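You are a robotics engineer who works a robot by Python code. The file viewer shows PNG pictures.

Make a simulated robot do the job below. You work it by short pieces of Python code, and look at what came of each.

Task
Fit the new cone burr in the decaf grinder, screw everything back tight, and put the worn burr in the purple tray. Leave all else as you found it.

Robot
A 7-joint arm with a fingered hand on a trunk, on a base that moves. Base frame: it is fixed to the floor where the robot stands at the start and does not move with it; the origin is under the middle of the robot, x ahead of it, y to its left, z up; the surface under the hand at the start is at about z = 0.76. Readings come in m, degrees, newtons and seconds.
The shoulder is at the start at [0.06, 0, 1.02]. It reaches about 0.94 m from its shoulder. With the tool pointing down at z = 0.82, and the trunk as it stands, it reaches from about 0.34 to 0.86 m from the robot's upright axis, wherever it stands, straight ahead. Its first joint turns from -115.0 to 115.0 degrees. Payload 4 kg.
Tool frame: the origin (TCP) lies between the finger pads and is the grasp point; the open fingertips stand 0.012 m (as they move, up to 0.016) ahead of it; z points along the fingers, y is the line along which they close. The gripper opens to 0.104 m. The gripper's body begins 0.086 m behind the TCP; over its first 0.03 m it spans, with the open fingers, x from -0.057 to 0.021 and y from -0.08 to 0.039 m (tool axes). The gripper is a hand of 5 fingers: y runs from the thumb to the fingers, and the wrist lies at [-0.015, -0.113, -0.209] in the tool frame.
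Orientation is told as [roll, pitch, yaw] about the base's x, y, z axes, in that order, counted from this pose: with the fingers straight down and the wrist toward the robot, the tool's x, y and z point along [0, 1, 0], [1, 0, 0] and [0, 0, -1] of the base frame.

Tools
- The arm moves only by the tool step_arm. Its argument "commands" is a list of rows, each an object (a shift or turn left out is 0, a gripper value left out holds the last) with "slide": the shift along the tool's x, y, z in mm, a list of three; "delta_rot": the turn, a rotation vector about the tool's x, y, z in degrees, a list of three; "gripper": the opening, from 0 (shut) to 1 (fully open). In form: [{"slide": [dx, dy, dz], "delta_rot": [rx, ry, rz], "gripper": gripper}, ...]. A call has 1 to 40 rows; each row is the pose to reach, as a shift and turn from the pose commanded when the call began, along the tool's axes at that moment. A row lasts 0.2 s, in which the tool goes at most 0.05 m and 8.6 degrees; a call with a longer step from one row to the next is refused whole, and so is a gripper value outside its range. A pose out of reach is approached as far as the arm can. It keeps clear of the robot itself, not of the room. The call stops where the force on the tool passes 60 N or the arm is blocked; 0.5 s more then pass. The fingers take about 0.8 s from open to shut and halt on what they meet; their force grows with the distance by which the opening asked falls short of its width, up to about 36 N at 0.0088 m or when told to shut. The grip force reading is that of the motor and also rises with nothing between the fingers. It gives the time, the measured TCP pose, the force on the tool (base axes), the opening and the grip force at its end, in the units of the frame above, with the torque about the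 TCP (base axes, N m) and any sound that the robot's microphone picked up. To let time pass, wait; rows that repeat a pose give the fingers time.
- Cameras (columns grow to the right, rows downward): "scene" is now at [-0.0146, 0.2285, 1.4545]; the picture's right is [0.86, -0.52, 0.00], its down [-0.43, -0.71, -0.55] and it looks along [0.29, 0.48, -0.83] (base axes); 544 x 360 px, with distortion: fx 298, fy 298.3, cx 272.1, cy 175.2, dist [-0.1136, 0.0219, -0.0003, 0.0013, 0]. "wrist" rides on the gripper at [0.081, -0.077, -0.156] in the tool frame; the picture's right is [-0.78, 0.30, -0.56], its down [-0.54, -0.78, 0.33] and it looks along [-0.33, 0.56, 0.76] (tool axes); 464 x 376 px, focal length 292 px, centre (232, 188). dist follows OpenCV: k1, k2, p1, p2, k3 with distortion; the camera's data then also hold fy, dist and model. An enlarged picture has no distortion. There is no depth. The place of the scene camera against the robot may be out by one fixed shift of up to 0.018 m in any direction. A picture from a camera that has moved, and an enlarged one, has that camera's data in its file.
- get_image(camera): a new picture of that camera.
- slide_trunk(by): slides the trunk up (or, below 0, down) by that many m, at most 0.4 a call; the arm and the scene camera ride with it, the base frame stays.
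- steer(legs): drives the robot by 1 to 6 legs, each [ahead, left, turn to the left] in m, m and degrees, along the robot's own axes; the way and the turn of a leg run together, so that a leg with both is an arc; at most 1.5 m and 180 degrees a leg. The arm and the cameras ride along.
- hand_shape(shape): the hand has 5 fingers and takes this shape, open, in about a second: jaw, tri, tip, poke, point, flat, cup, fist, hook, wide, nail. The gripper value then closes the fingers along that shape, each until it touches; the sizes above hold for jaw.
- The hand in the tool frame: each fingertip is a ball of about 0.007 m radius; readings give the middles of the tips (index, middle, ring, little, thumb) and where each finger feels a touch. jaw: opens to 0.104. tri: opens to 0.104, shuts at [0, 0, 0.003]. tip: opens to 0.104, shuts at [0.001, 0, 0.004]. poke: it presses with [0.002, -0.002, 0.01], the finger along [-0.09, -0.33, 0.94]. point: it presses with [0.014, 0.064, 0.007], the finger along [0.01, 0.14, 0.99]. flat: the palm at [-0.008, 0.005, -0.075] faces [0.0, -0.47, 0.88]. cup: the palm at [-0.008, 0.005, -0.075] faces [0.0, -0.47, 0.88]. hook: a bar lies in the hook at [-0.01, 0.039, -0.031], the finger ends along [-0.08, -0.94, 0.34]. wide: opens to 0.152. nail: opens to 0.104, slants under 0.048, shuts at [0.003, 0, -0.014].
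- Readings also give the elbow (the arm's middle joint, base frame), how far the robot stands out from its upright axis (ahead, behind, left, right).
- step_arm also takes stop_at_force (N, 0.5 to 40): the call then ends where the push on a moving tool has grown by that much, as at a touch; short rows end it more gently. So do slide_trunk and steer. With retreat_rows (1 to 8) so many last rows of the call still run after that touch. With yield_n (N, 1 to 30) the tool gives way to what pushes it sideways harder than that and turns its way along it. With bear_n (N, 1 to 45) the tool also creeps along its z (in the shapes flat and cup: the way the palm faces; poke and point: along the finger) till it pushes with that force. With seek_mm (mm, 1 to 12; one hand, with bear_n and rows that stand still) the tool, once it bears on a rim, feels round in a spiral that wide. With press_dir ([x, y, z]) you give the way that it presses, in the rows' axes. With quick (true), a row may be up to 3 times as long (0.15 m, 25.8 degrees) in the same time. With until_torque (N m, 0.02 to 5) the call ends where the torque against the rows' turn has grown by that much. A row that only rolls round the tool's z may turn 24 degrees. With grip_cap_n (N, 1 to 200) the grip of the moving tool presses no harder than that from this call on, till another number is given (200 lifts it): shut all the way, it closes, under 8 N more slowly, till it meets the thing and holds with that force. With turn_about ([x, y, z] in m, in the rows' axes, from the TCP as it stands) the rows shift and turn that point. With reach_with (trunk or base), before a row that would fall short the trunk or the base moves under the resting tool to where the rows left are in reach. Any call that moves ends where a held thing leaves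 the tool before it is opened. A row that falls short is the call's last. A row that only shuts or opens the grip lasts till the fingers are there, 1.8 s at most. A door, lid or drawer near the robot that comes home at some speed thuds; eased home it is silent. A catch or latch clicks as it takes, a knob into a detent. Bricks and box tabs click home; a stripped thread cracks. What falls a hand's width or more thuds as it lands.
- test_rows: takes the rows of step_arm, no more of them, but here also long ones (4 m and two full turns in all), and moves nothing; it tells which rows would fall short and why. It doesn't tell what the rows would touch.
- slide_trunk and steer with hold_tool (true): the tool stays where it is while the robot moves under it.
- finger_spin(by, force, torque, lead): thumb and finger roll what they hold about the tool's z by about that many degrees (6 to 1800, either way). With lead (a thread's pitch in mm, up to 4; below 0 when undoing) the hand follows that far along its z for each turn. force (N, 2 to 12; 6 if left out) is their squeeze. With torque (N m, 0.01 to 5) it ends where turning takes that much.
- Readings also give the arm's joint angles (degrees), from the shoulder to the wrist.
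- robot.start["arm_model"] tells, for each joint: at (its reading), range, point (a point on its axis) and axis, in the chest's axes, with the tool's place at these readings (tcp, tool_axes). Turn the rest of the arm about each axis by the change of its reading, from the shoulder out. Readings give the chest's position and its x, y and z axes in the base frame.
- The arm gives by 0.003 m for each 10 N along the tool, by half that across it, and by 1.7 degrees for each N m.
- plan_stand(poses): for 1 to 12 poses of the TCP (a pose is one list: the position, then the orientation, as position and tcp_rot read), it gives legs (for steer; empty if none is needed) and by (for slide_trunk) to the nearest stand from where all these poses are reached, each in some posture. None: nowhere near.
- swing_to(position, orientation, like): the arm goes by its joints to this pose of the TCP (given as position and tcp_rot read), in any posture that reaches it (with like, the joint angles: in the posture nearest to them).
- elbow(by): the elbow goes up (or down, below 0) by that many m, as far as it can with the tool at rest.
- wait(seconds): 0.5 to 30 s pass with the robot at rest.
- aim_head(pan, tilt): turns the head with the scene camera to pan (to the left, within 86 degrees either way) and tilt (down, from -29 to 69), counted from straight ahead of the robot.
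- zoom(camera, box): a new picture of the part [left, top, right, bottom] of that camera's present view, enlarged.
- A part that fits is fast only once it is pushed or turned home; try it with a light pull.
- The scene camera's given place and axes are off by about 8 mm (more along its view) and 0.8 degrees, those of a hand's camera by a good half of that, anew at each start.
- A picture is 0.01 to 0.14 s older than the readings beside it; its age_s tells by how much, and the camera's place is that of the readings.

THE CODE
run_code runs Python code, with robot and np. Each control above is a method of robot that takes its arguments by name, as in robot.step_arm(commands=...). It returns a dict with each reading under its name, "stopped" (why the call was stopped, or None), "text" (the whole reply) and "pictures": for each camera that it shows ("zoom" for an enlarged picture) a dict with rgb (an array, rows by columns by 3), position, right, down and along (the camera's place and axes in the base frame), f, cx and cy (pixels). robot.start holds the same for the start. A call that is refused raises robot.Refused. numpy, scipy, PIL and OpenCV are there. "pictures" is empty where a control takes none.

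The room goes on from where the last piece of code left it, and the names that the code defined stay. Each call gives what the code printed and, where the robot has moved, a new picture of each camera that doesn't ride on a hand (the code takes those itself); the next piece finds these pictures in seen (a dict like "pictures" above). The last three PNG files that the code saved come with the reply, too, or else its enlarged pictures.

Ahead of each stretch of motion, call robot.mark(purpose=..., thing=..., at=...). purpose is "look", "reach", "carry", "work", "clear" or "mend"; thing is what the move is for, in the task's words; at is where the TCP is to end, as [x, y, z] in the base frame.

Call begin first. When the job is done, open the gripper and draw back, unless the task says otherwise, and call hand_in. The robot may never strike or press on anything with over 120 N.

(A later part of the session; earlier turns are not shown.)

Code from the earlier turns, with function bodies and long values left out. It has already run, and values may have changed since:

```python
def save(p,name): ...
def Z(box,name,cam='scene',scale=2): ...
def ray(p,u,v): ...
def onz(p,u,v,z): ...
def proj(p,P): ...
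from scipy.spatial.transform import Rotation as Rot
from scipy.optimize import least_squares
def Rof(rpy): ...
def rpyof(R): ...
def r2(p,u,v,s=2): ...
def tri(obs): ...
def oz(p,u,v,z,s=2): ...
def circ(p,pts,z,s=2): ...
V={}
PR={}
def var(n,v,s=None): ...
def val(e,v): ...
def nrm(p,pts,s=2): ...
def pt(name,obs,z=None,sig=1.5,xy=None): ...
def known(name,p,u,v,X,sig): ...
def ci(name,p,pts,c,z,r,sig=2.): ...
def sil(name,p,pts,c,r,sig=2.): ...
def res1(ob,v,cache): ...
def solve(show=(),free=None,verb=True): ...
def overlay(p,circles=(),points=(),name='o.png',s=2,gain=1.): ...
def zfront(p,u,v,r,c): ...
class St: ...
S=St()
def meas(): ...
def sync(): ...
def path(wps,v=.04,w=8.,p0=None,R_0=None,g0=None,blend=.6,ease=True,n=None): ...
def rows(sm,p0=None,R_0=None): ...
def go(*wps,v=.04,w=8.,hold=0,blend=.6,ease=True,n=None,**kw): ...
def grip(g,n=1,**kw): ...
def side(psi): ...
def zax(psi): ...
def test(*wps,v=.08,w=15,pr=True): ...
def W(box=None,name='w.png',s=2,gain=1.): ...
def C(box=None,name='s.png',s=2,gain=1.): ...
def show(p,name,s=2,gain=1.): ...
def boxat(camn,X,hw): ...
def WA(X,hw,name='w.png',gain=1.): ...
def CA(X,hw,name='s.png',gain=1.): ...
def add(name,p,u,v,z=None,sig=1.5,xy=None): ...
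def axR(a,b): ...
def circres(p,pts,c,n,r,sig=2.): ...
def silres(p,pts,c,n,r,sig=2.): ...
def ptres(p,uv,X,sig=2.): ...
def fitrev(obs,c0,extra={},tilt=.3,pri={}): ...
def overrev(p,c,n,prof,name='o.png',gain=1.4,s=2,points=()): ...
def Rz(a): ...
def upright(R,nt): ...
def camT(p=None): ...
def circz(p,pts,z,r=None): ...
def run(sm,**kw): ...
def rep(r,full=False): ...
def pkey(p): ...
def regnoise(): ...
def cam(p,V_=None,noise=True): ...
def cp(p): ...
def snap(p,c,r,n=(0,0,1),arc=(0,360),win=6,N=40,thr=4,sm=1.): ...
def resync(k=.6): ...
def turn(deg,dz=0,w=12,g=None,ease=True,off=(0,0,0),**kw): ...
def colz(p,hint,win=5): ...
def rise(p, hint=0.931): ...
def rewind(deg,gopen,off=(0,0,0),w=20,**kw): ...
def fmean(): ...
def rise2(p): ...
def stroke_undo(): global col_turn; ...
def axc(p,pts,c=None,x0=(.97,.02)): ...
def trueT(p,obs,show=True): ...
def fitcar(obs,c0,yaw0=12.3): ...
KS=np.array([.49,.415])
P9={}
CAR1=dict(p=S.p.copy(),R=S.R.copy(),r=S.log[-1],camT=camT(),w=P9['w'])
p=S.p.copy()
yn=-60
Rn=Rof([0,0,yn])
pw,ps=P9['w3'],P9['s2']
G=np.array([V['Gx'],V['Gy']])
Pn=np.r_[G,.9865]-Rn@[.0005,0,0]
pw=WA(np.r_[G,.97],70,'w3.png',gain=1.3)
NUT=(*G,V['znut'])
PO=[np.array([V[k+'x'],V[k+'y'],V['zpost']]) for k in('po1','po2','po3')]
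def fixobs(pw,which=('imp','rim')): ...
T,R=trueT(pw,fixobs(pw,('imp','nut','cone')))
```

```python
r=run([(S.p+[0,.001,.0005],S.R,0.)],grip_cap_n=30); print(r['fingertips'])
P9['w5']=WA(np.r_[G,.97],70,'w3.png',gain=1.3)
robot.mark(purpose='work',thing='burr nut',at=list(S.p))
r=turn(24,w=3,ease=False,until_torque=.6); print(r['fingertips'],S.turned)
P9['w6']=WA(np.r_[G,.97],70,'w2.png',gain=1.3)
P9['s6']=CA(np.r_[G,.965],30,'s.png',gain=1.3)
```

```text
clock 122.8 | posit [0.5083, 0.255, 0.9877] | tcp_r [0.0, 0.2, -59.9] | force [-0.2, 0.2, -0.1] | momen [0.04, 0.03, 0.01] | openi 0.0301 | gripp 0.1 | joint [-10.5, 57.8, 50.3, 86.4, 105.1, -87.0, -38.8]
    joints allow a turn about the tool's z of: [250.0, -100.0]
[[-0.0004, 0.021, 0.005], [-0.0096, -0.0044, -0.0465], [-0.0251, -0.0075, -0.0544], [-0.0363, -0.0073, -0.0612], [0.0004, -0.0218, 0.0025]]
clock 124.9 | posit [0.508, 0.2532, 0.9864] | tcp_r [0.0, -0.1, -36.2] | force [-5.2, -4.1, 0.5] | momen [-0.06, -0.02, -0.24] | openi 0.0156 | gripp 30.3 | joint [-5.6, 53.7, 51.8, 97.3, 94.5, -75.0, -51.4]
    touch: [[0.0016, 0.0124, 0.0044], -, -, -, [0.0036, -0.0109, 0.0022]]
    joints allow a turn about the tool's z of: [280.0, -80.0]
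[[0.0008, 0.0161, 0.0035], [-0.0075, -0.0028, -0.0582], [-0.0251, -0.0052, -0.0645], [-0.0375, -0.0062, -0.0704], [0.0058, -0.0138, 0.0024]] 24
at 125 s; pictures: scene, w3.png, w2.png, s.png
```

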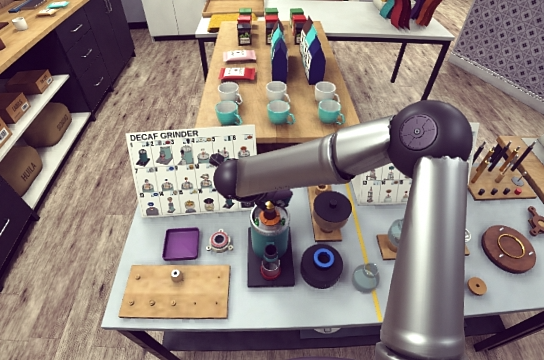

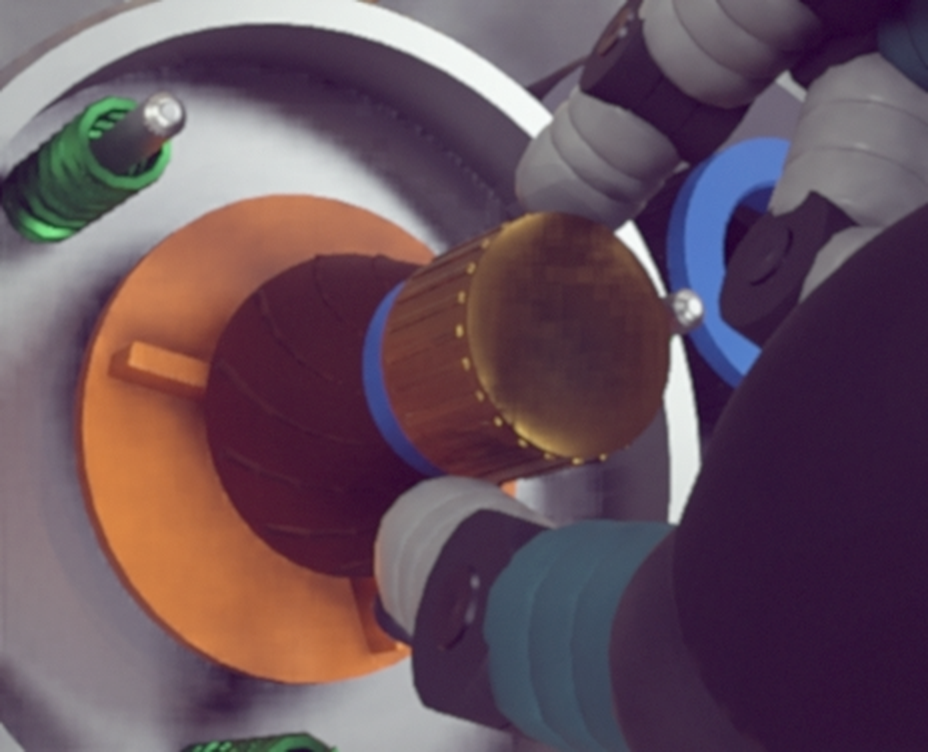

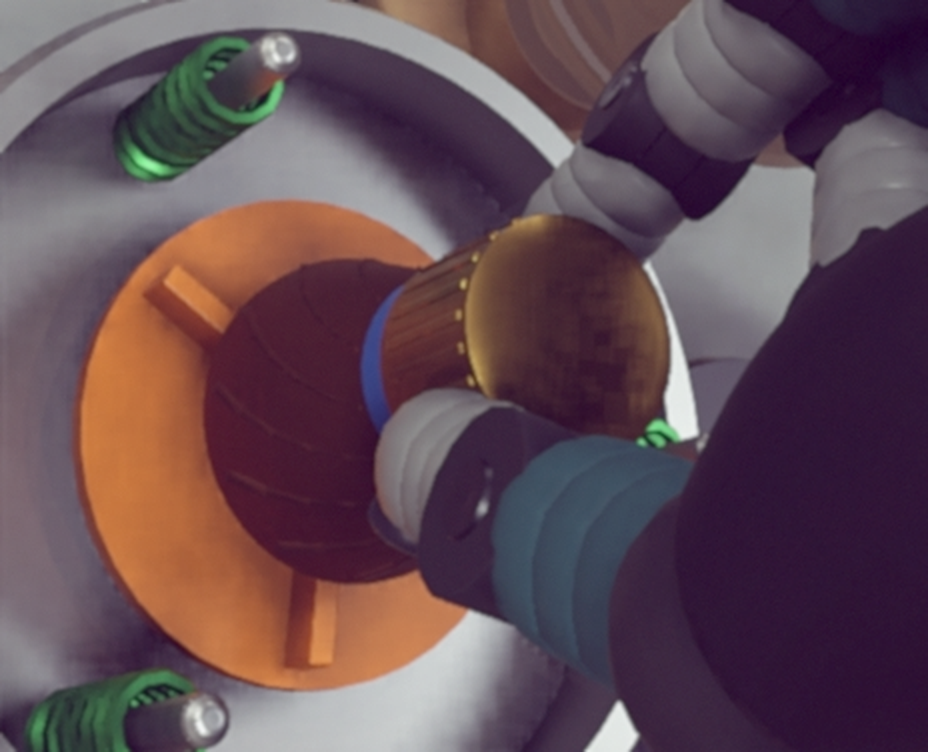

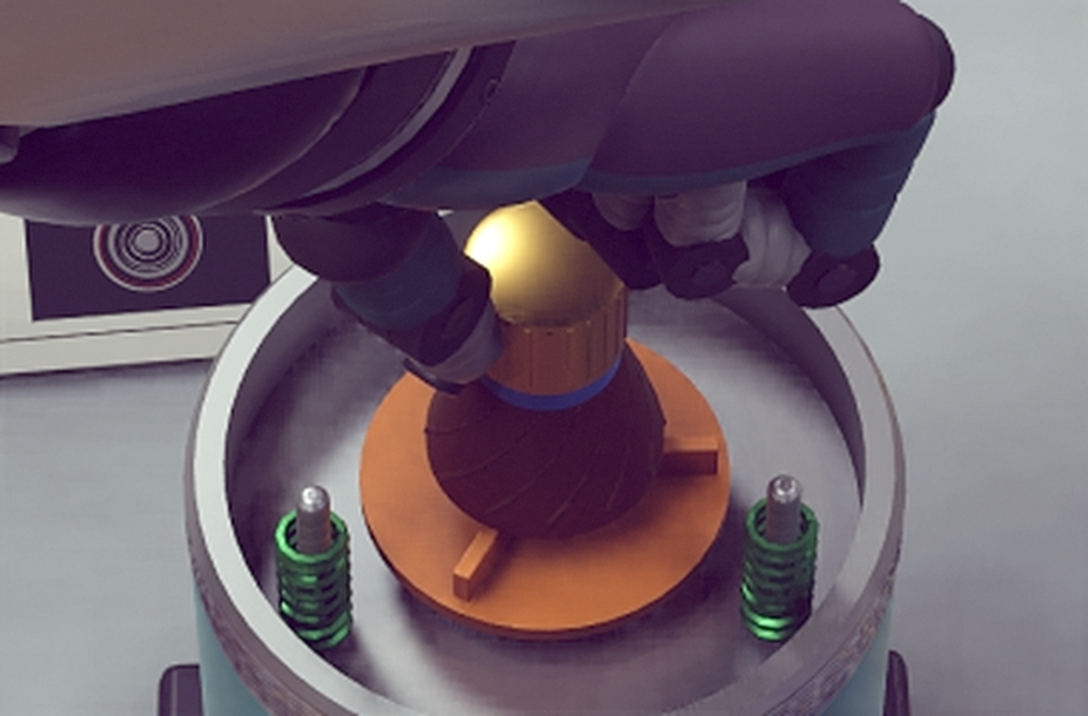

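```python
r=turn(15,w=3,ease=False,until_torque=.3,grip_cap_n=200); print(r['fingertips'],S.turned)
P9['w7']=WA(np.r_[G,.97],70,'w2.png',gain=1.3)
P9['s7']=CA(np.r_[G,.965],30,'s.png',gain=1.3)
```

```text
clock 126.5 | posit [0.5093, 0.2595, 0.9871] | tcp_r [0.5, -0.1, -20.8] | force [0.4, 4.4, -0.2] | momen [0.07, -0.09, 0.02] | openi 0.0173 | gripp 36.3 | joint [-1.4, 51.6, 52.9, 102.8, 87.6, -65.6, -59.7]
    touch: [[0.0007, 0.0118, 0.0028], -, -, -, [-0.0079, -0.0089, 0.0002]]
    joints allow a turn about the tool's z of: [290.0, -60.0]
[[0.0017, 0.0151, 0.003], [-0.0075, -0.0028, -0.0582], [-0.0256, -0.0034, -0.0659], [-0.0372, -0.0063, -0.0712], [-0.0101, -0.0132, 0.0014]] 15
at 126 s; pictures: scene, w2.png, s.png
```

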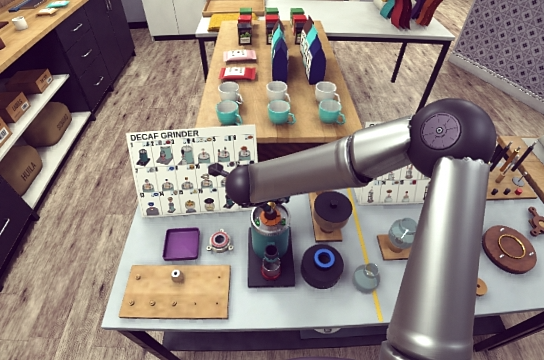

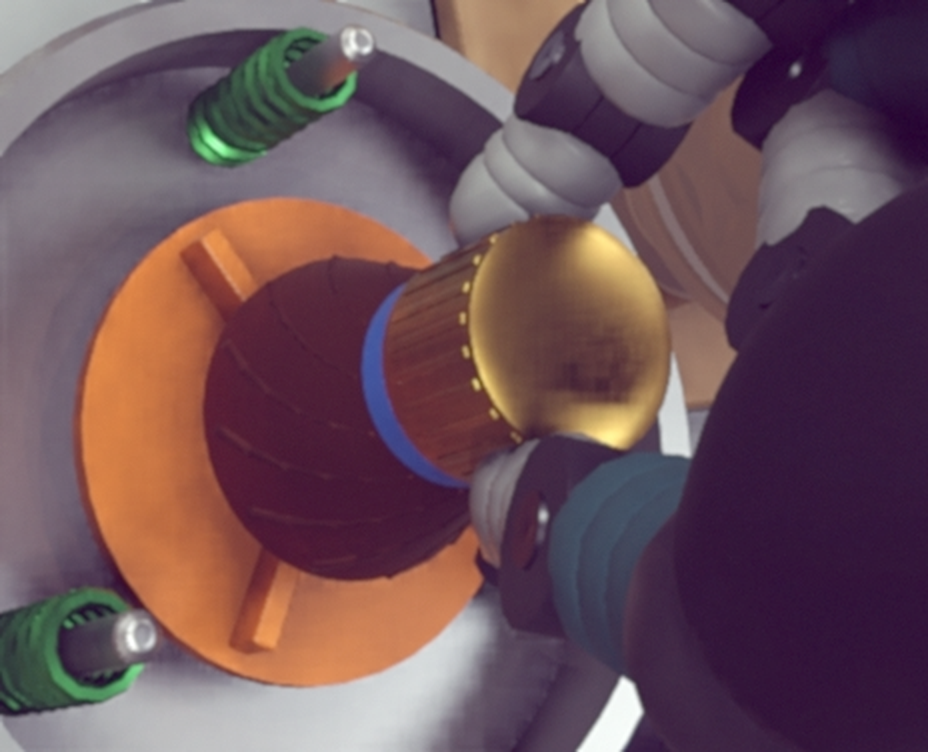

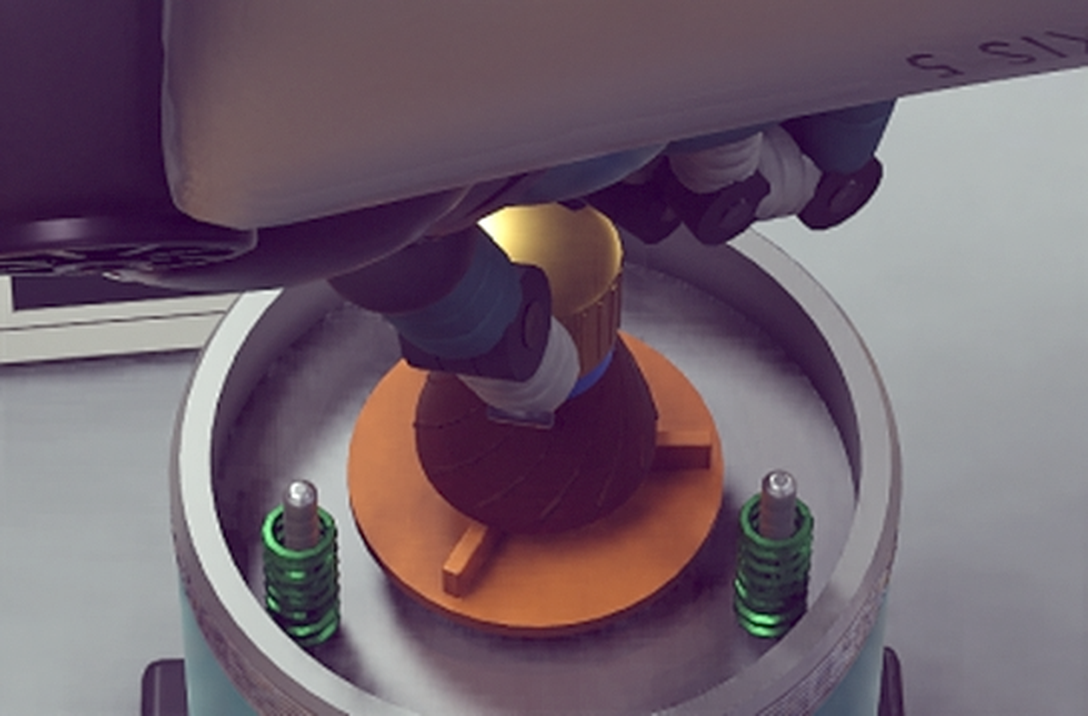

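```python
grip(.33); print(S.r['fingertips'],S.p,camT()[0])
r=rep(robot.finger_spin(by=-720,force=6,lead=-1.25)); print(r['fingertips'],camT()[0])
P9['w8']=WA(np.r_[G,.97],70,'w2.png',gain=1.3)
P9['s8']=CA(np.r_[G,.965],30,'s.png',gain=1.3)
```

```text
clock 128.7 | posit [0.5094, 0.2595, 0.9872] | tcp_r [0.5, -0.1, -20.7] | force [0.7, -0.4, -0.2] | momen [-0.03, 0.02, -0.02] | openi 0.0372 | gripp 0.1 | joint [-1.6, 51.7, 52.9, 102.7, 87.4, -65.6, -59.7]
    mean force: [-0.91, -0.97, 0.19]
    joints allow a turn about the tool's z of: [290.0, -60.0]
[[-0.0002, 0.0238, 0.0039], [-0.008, -0.003, -0.0477], [-0.0249, -0.0067, -0.0567], [-0.0359, -0.0077, -0.0624], [-0.0003, -0.0263, 0.0021]] [0.5086 0.2553 0.987 ] [0.5087 0.2587 0.9864]
clock 189.3 | posit [0.5086, 0.2534, 0.9901] | tcp_r [-0.2, -0.4, -20.3] | force [0.3, 0.1, 0.0] | momen [0.0, 0.0, -0.01] | openi 0.0324 | gripp 0.1 | joint [-2.6, 49.4, 50.4, 103.2, 89.4, -63.7, -60.8]
    mean force: [0.48, 0.03, -0.19]
    fingers rolled: -720.0
    strokes: 5
[[0.001, 0.022, 0.0038], [-0.0092, -0.0039, -0.0474], [-0.0246, -0.0073, -0.055], [-0.0372, -0.0081, -0.0625], [0.0007, -0.0221, 0.0029]] [0.5084 0.2526 0.9894]
at 189 s; pictures: scene, w2.png, s.png
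```

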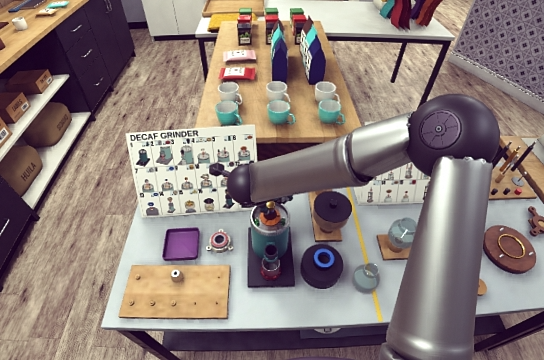

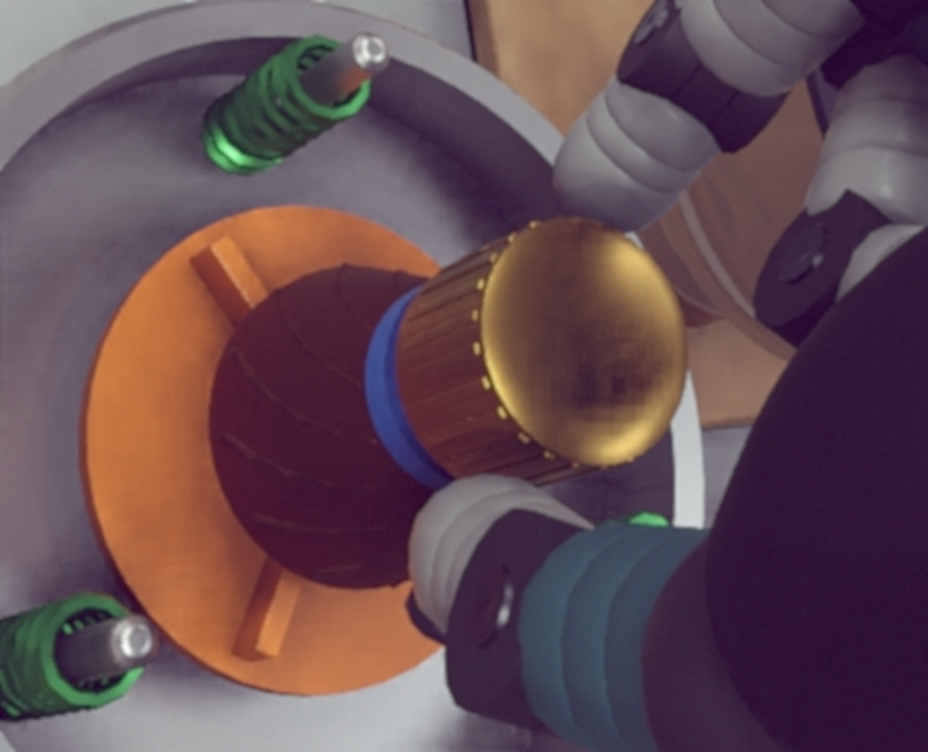

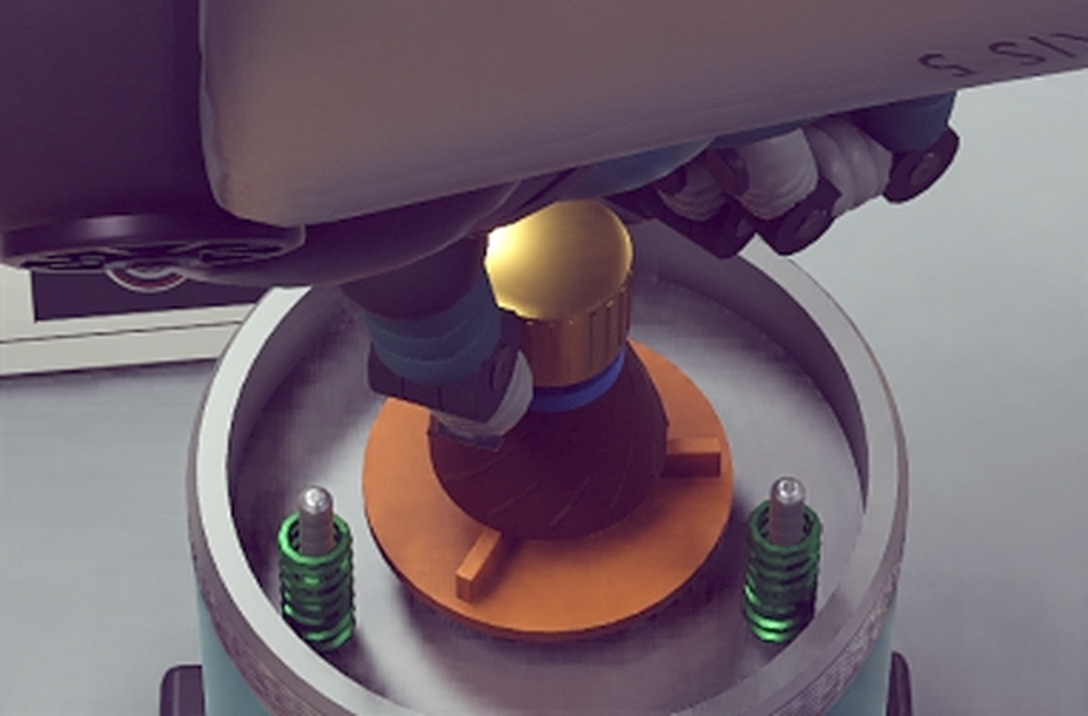

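```python
pw=P9['w8']
def nutz(pw,z0):
    T,R=trueT(pw,fixobs(pw,('imp','cone'))); q=dict(pw); q.pop('_Rc',None); q['nonoise']=True; q['position']=np.array(pw['position'])+(T-camT(pw)[0])
    a=snap(q,(*G,z0),V['rnut'],win=7,N=30)
    s=least_squares(lambda x:circres(q,a,np.r_[G,x[0]],np.array([0,0,1.]),V['rnut'],3),[z0],x_scale=.001,loss='soft_l1'); return s.x[0],len(a),T
print(nutz(P9['w4'],.990),nutz(P9['w7'],.990),nutz(pw,.9925))
```

```text
true TCP [0.5086 0.2531 0.986 ] corr [-1.5862  0.3289 -0.4176] rms 0.35
true TCP [0.5089 0.2587 0.985 ] corr [ 0.1012 -0.9266 -0.32  ] rms 0.38
true TCP [0.5091 0.2529 0.989 ] corr [ 0.7424  0.2758 -0.4248] rms 0.3
(np.float64(0.9904875402119288), 28, array([0.5086, 0.2531, 0.986 ])) (np.float64(0.9906766696157544), 27, array([0.5089, 0.2587, 0.985 ])) (np.float64(0.9929311696574036), 30, array([0.5091, 0.2529, 0.989 ]))
at 189 s; pictures: none, as the robot has not moved
```

```python
r=rep(robot.finger_spin(by=-1440,force=6,lead=-1.25)); print(r['fingertips'],camT()[0]); sync()
P9['w9']=WA(np.r_[G,.975],70,'w2.png',gain=1.3)
P9['s9']=CA(np.r_[G,.965],30,'s.png',gain=1.3)
```

```text
clock 246.3 | posit [0.5078, 0.2544, 0.9983] | tcp_r [-0.9, 0.1, 20.5] | force [0.4, 0.5, -1.3] | momen [-0.02, -0.03, 0.0] | openi 0.0209 | gripp 6.1 | joint [10.4, 45.2, 52.8, 110.4, 79.8, -35.0, -92.5]
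    touch: [[0.0005, 0.0131, 0.0037], -, -, -, [0.0, -0.0115, 0.0021]]
    fingers rolled: -760.0
    strokes: 5
    stopped: it has come off its thread and is still held
[[0.0004, 0.0165, 0.0035], [-0.008, -0.0032, -0.0591], [-0.025, -0.0044, -0.0662], [-0.0371, -0.0052, -0.071], [-0.0004, -0.0152, 0.0038]] [0.5075 0.2537 0.9977]
at 246 s; pictures: scene, w2.png, s.png
```

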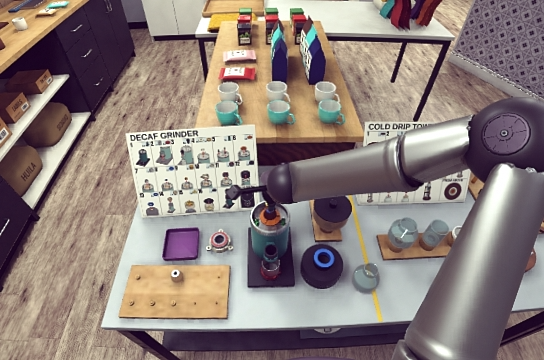

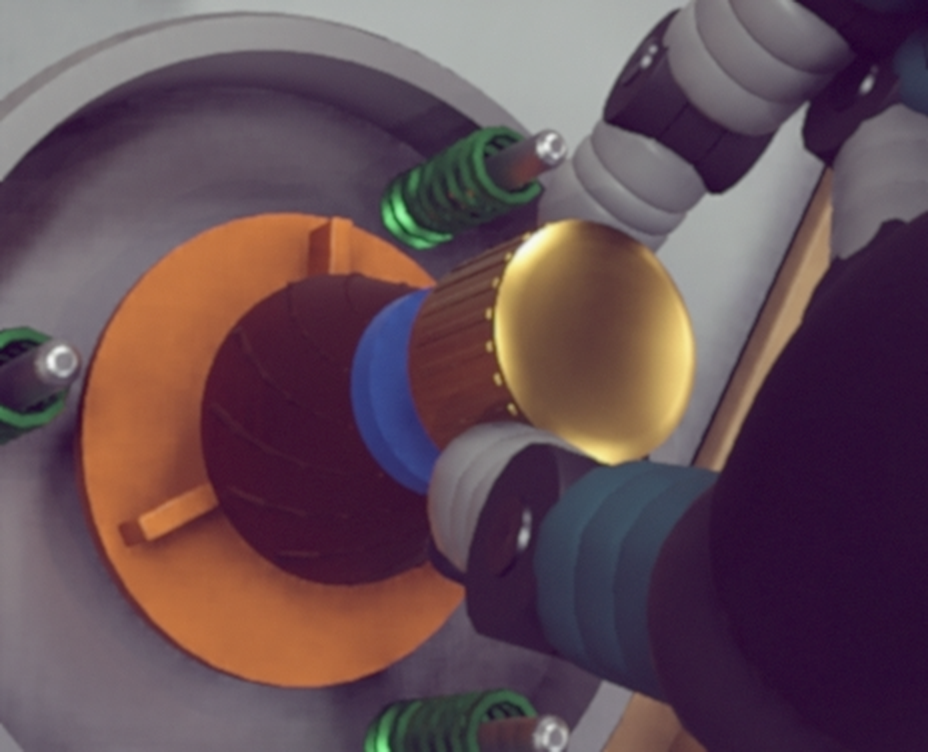

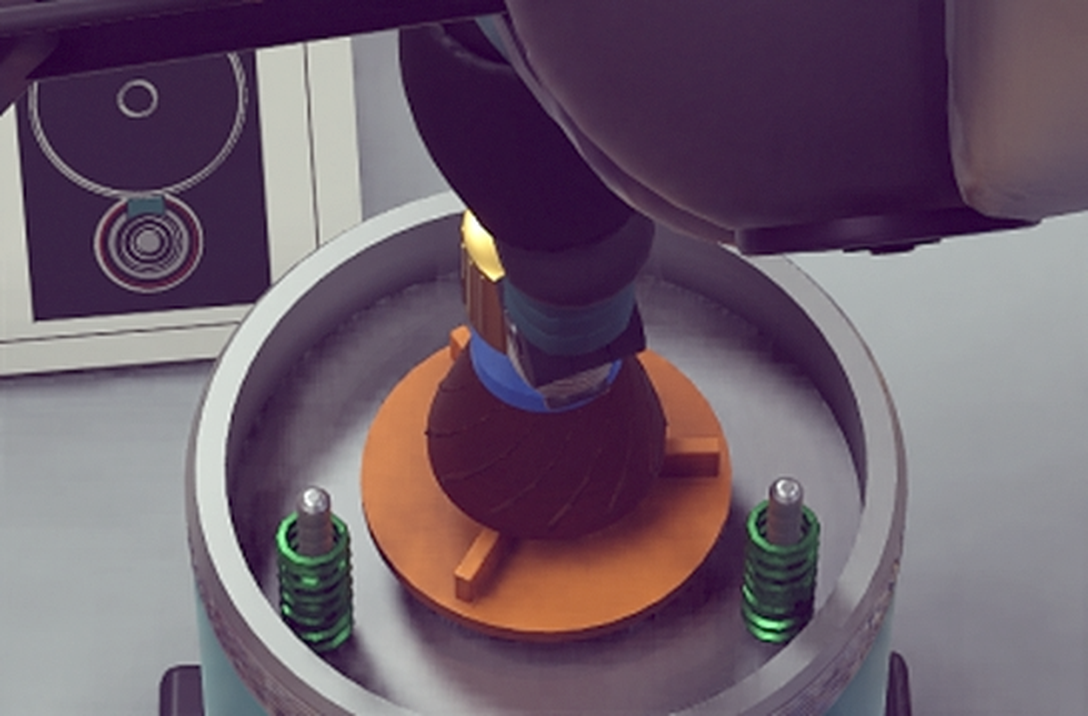

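```python
def fixcam(pw,obs):
    T,R=trueT(pw,obs); q={k:v for k,v in pw.items() if not k.startswith('_')}; q['nonoise']=True; q['position']=np.array(pw['position'])+(T-camT(pw)[0]); return q,T,R
pw=P9['w9']; q,T,R=fixcam(pw,fixobs(pw,('imp','cone')))
NUTH=V['znut']-V['znb']
obs=[('c',q,[(495,330),(520,250),(580,219),(660,265),(695,355),(670,430),(620,463),(520,408)],0,V['rnut'],3),('c',q,[(409,365),(418,310),(420,412),(438,447)],-NUTH,V['rnut'],3),('s',q,[(450,273),(505,244)],0,V['rnut'],3)]
c,n,e=fitrev(obs,np.r_[G,1.001]); nut_c=R.T@(c-T); nut_n=R.T@n; print(nut_c,nut_n)
overrev(q,c,n,[(0,V['rnut']),(-NUTH,V['rnut'])],'o1.png')
S.p,S.R=T,R
def rows(sm,p0=None,R_0=None):
    p0=S.p if p0 is None else p0; R_0=S.R if R_0 is None else R_0
    return [dict(slide=[round(float(x),2) for x in R_0.T@(p-p0)*1000],delta_rot=[round(float(x),3) for x in Rot.from_matrix(R_0.T@R).as_rotvec(degrees=True)],**({} if KEEP[0] else dict(gripper=round(g,4)))) for p,R,g in sm]
KEEP=[True]
NS=np.array([.345,.425]); Rns=upright(Rof([0,0,30]),nut_n)
zN=.7725+NUTH-(Rns@nut_c)[2]; print(zN,rpyof(Rns))
sm,t=test((S.p+[0,0,.03],None),(np.r_[NS,1.02],Rns),(np.r_[NS,zN],None),v=.04,w=8)
```

```text
true TCP [0.5075 0.2545 0.9971] corr [ 0.0613  0.7887 -0.5982] rms 0.29
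c [0.51   0.2541 0.9978] sd [0.7692 0.3826 1.221 ] n [0.0137 0.003  0.9999] tilt 0.81 sd [0.9403 1.0697] {} rms 0.39
[-0.0013  0.0021 -0.0006] [-0.0176  0.012  -0.9998]
0.7884485990916867 [-1.0091 -0.6904 30.0061]
13 every row is in reach
at 246 s; pictures: scene, o1.png
```

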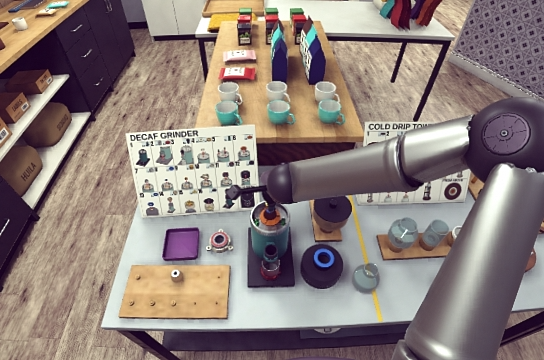

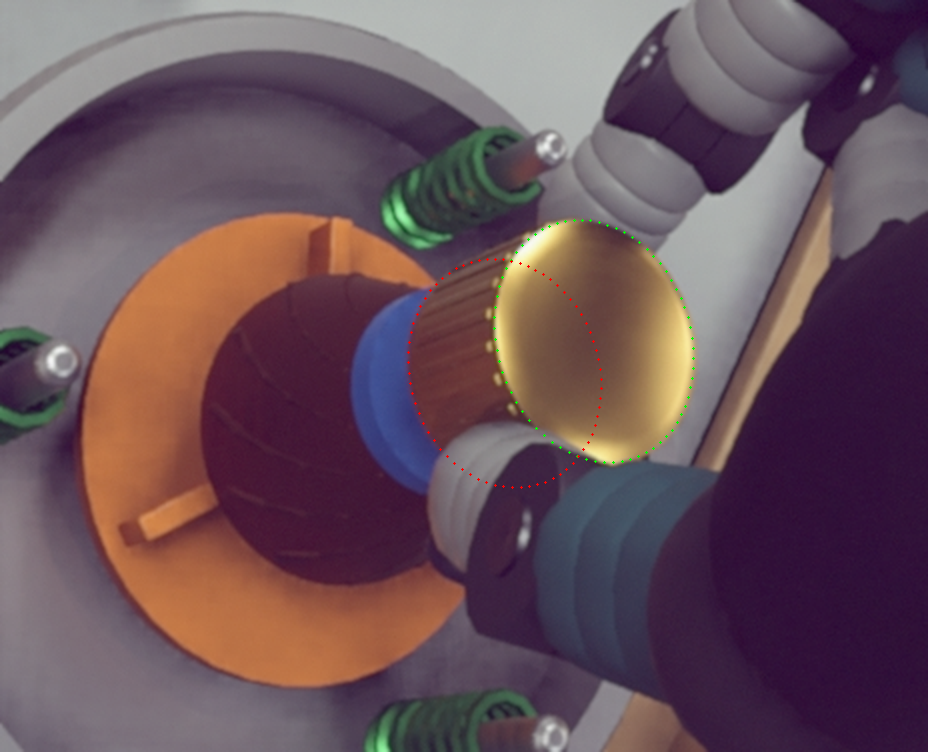

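```python
NUT0=dict(T=T,R=R,c=nut_c,n=nut_n)
robot.mark(purpose='carry',thing='burr nut',at=list(np.r_[NS,zN])); p=S.p.copy()
sm=path([(p+[0,0,.012],None)],v=.006,ease=False)+path([(p+[0,0,.04],None),([.40,.375,1.01],Rns),(np.r_[NS,.87],None),(np.r_[NS,zN+.009],None)],v=.033,p0=p+[0,0,.012],blend=.5)
r=run(sm); assert not r['stopped'] and 'out of reach' not in r['text']
P10={}
P10['w']=W(name='w.png',gain=1.1)
P10['wb']=WA([V['nbx'],V['nby'],.79],70,'w2.png',gain=1.1)
P10['s']=CA(np.r_[G,.965],25,'s.png',gain=1.3)
resync()
```

```text
clock 250.1 | posit [0.3452, 0.4224, 0.7986] | tcp_r [-1.1, -0.8, 30.1] | force [-0.5, -0.1, -0.4] | momen [-0.01, 0.01, 0.02] | openi 0.0187 | gripp 36.1 | joint [-27.0, 76.4, 42.5, 102.0, 48.0, -54.3, -56.4]
    touch: [[0.0004, 0.0144, 0.0028], -, -, -, [-0.0022, -0.008, 0.0016]]
    joints allow a turn about the tool's z of: [320.0, -220.0]
resync d(mm) [ 0.0057 -2.1803  1.0717] rot [-0.11 -0.15  0.01]
at 250 s; pictures: scene, w.png, w2.png, s.png
```

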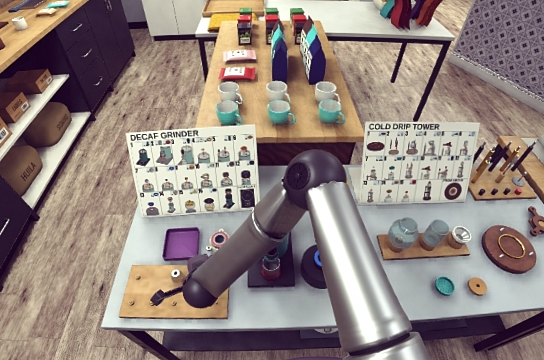

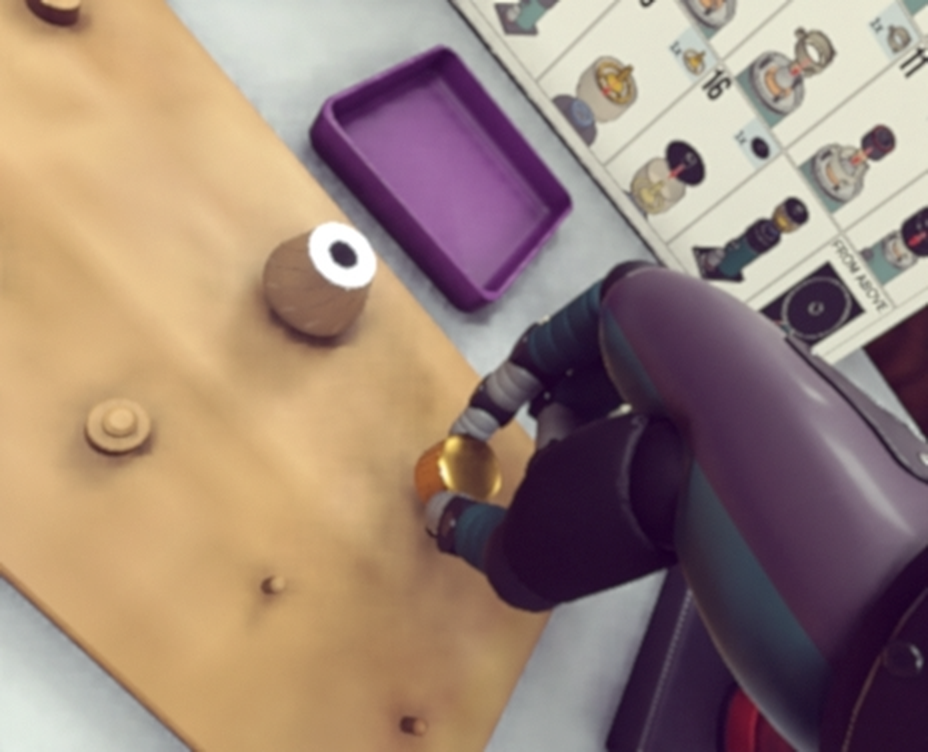

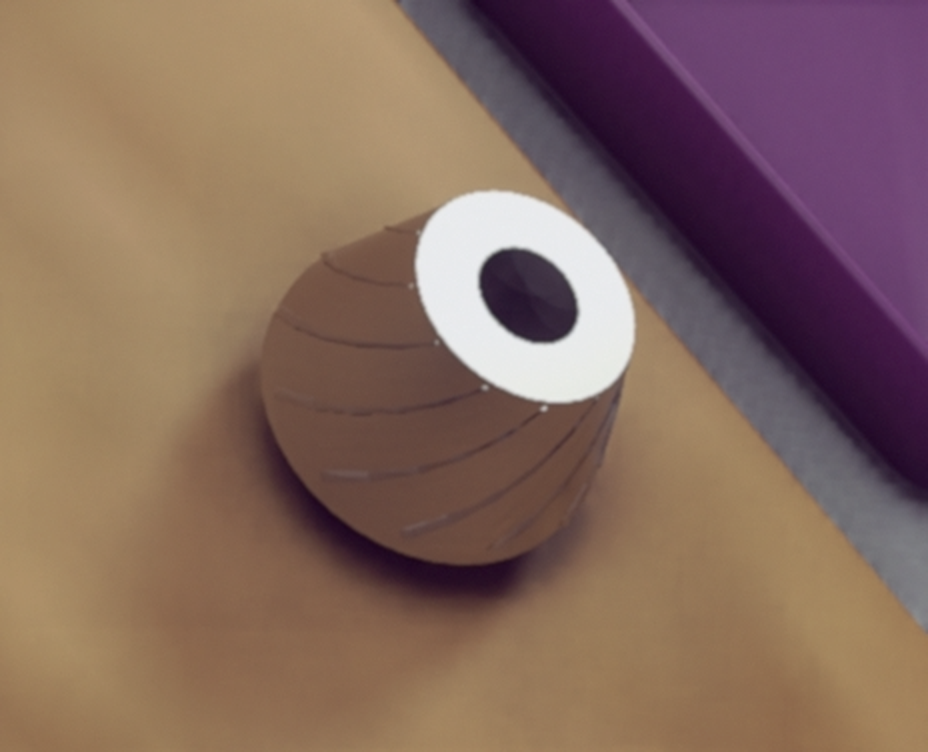

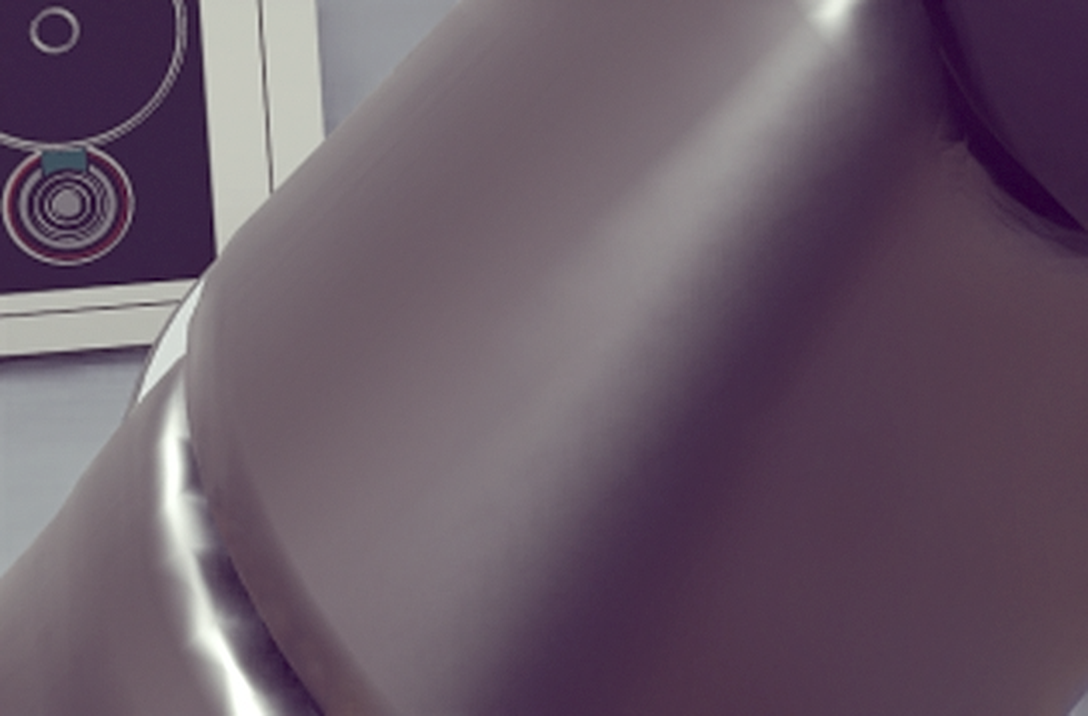

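```python
P10['wg']=WA([V['g4x'],V['g4y'],.78],40,'w3.png',gain=1.)
r=go((S.p-[0,0,.018],None),v=.003,ease=False,stop_at_force=3,grip_cap_n=10)
P10['wn']=WA(np.r_[NS,.785],60,'w2.png',gain=1.1); print(camT()[0],S.p)
```

```text
clock 252.1 | posit [0.3451, 0.4237, 0.7864] | tcp_r [-1.1, -0.8, 30.1] | force [0.9, -0.1, 0.5] | momen [0.03, 0.0, 0.01] | openi 0.0204 | gripp 10.0 | joint [-27.5, 78.2, 41.5, 100.8, 46.5, -54.2, -55.4]
    touch: [[0.0015, 0.0118, 0.0031], -, -, -, [0.0007, -0.0106, 0.0021]]
    joints allow a turn about the tool's z of: [320.0, -220.0]
    stopped in row 7: the force on the tool changed by as much as was asked; the commanded pose now lies on the row's line, as far along as the tool got
[0.3444 0.4241 0.7846] [0.345  0.4237 0.7864]
at 252 s; pictures: scene, w3.png, w2.png
```

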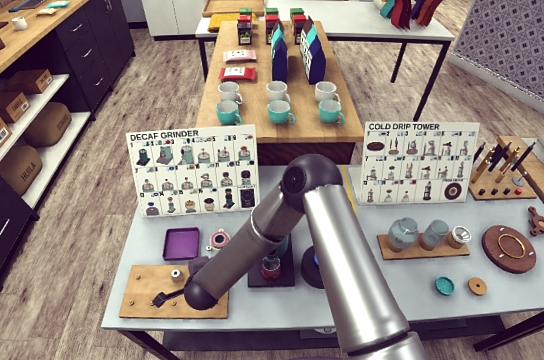

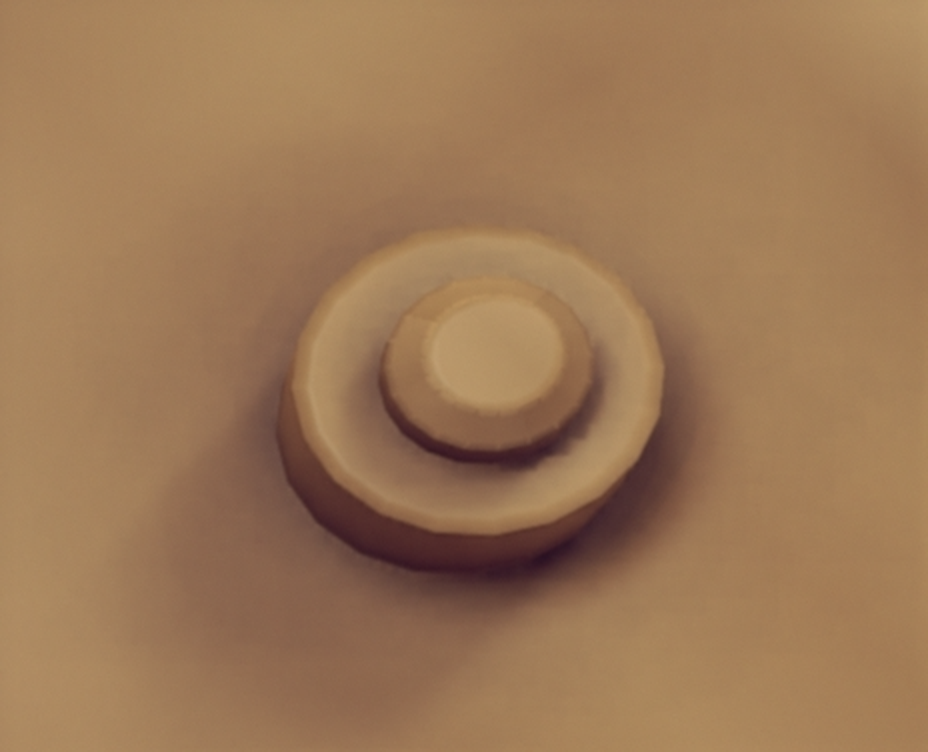

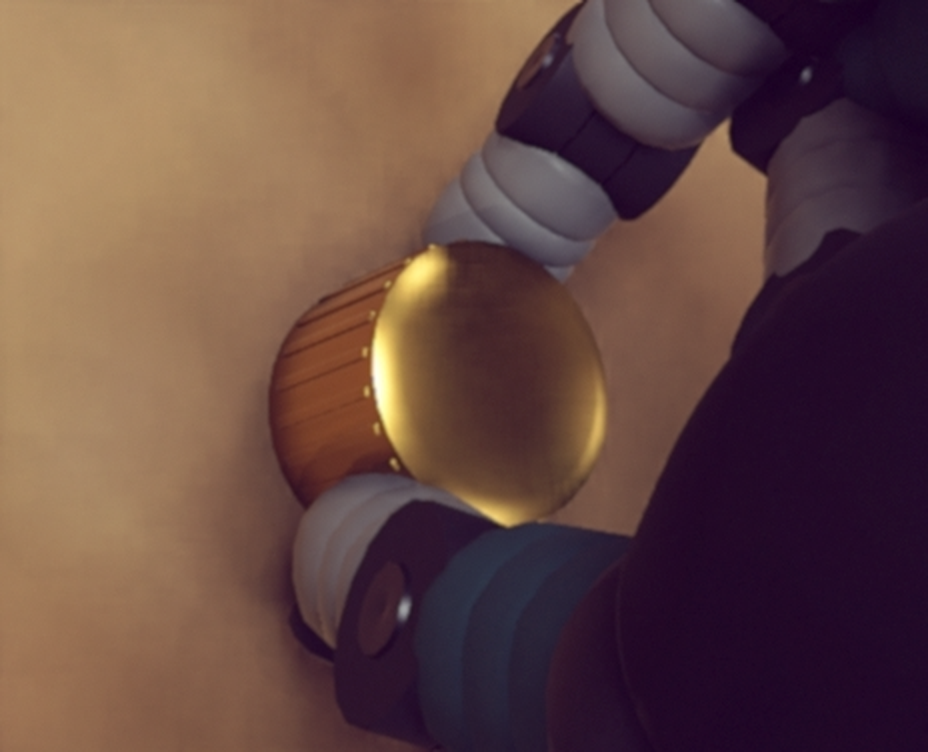

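```python
KEEP[0]=False; S.g=.36
NUT1=dict(p=S.p.copy(),R=S.R.copy(),r=S.log[-1],camT=camT())
robot.mark(purpose='clear',thing='burr nut',at=list(S.p+[0,0,.05]))
grip(.40)
P10['wn2']=WA(np.r_[NS,.785],60,'w3.png',gain=1.1)
yw=25; Rw=Rof([0,0,yw]); p=S.p.copy()
robot.mark(purpose='reach',thing='blue washer',at=list(np.r_[G,.977]))
r=go((p+[0,0,.09],None),([.40,.375,1.015],Rw),(np.r_[G,1.025],None),(np.r_[G,.998],None),v=.036,blend=.5)
P11={}
P11['w']=WA(np.r_[G,.965],65,'w2.png',gain=1.3)
P11['s']=CA(np.r_[G,.965],25,'s.png',gain=1.3)
pw=P10['wb']; var('rct_n',.012); var('rhole',.005); var('zcb_n',.778); var('rcb_n',.0185)
ci('nbt',pw,[(415,262),(440,208),(495,190),(580,226),(635,325),(612,382),(560,404),(460,362)],'nb','nbz','rct_n',3)
ci('nbh',pw,[(479,282),(517,247),(579,305),(542,343)],'nb','nbz','rhole',3)
ci('nbb',pw,[(261,372),(280,300),(290,460),(370,535),(470,566),(540,545)],'nb','zcb_n','rcb_n',4)
add('g4',P10['wg'],495,353,'zpeg',8); add('p1',P10['w'],276,584,'zpin',2); add('p2',P10['w'],418,726,'zpin',2)
var('zstep',.776); var('rstep',.009); var('rpeg',.005)
ci('step',P10['wg'],[(292,385),(490,228),(664,375),(470,533),(340,485),(610,490)],'g4','zstep','rstep',8)
ci('stepb',P10['wg'],[(277,430),(320,522),(420,570),(520,566)],'g4','zb','rstep',8)
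ci('pegb',P10['wg'],[(381,385),(410,435),(480,461)],'g4','zstep','rpeg',10)
PR['zb']=(.7695,.0015); PR['zt']=(.761,.0015)
regnoise(); sd=solve(show=('w','z','r','G','nb','g4')); G=np.array([V['Gx'],V['Gy']])
```

```text
clock 253.7 | posit [0.3451, 0.4234, 0.7862] | tcp_r [-1.1, -0.8, 30.1] | force [-0.4, -0.4, 0.5] | momen [0.01, -0.01, -0.03] | openi 0.0434 | gripp 0.0 | joint [-27.5, 78.2, 41.5, 100.8, 46.5, -54.2, -55.4]
    mean force: [0.04, 0.15, 0.13]
    joints allow a turn about the tool's z of: [320.0, -220.0]
clock 256.9 | posit [0.5097, 0.2551, 0.9981] | tcp_r [-0.1, 0.0, 25.3] | force [0.8, -0.2, 0.2] | momen [0.0, -0.01, -0.01] | openi 0.0434 | gripp 0.2 | joint [12.0, 45.6, 52.8, 109.9, 80.4, -30.5, -98.0]
    joints allow a turn about the tool's z of: [340.0, -20.0]
cost 88.7 bad [('fl', 's', 2.1), ('rim', 's', 2.3)]
wt0=0.0003(0.8)  wr0=0.0045(2.5)  wt1=0.0020(0.8)  wr1=0.0037(2.6)  wt2=-0.0042(1.0)  wr2=-0.0001(2.3)  zb=0.7695(1.3)  zt=0.7610(1.5)  zbase=0.7768(1.7)  zpeg=0.7808(1.5)  zpin=0.7792(1.5)  g4x=0.2725(1.2)  g4y=0.4896(1.1)  nbx=0.3483(1.6)  nby=0.5056(1.1)  nbz=0.8033(1.9)  Gx=0.5091(0.6)  Gy=0.2544(0.6)  zcb=0.9294(1.0)  rcb=0.0624(0.5)  zct=0.9815(0.7)  rct=0.0592(0.3)  zlid=1.1115(0.8)  rlid=0.0588(0.3)  rbody=0.0554(0.3)  zcup=0.8380(2.8)  rcup=0.0246(0.3)  zknob=1.1302(0.9)  zseal=1.0052(1.1)  rseal=0.0291(0.2)  rhop=0.0569(0.3)  ringx=0.6141(2.2)  ringy=0.0786(0.8)  zring=0.7881(2.4)  rringo=0.0261(0.3)  rringi=0.0187(0.3)  zst=1.0079(0.8)  rsi=0.0191(0.2)  zneck=0.9829(1.1)  rneck=0.0289(0.2)  zred=0.9780(0.9)  rred=0.0264(0.2)  zrim=0.9404(1.2)  rrimi=0.0500(0.3)  znut=0.9901(0.9)  rnut=0.0123(0.1)  zcar=0.9664(1.1)  rcar=0.0334(0.2)  zpost=0.9597(0.9)  znb=0.9735(1.0)  zwb=0.9691(1.2)  rw=0.0118(0.4)  zcone=0.9451(1.1)  rcone=0.0185(0.2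)  zimp=0.9361(1.1)  rimp=0.0289(0.2)  rct_n=0.0116(0.2)  rhole=0.0053(0.2)  zcb_n=0.7799(2.2)  rcb_n=0.0187(0.4)  zstep=0.7772(1.7)  rstep=0.0075(0.2)  rpeg=0.0040(0.3)
at 257 s; pictures: scene, w3.png, w2.png, s.png
```

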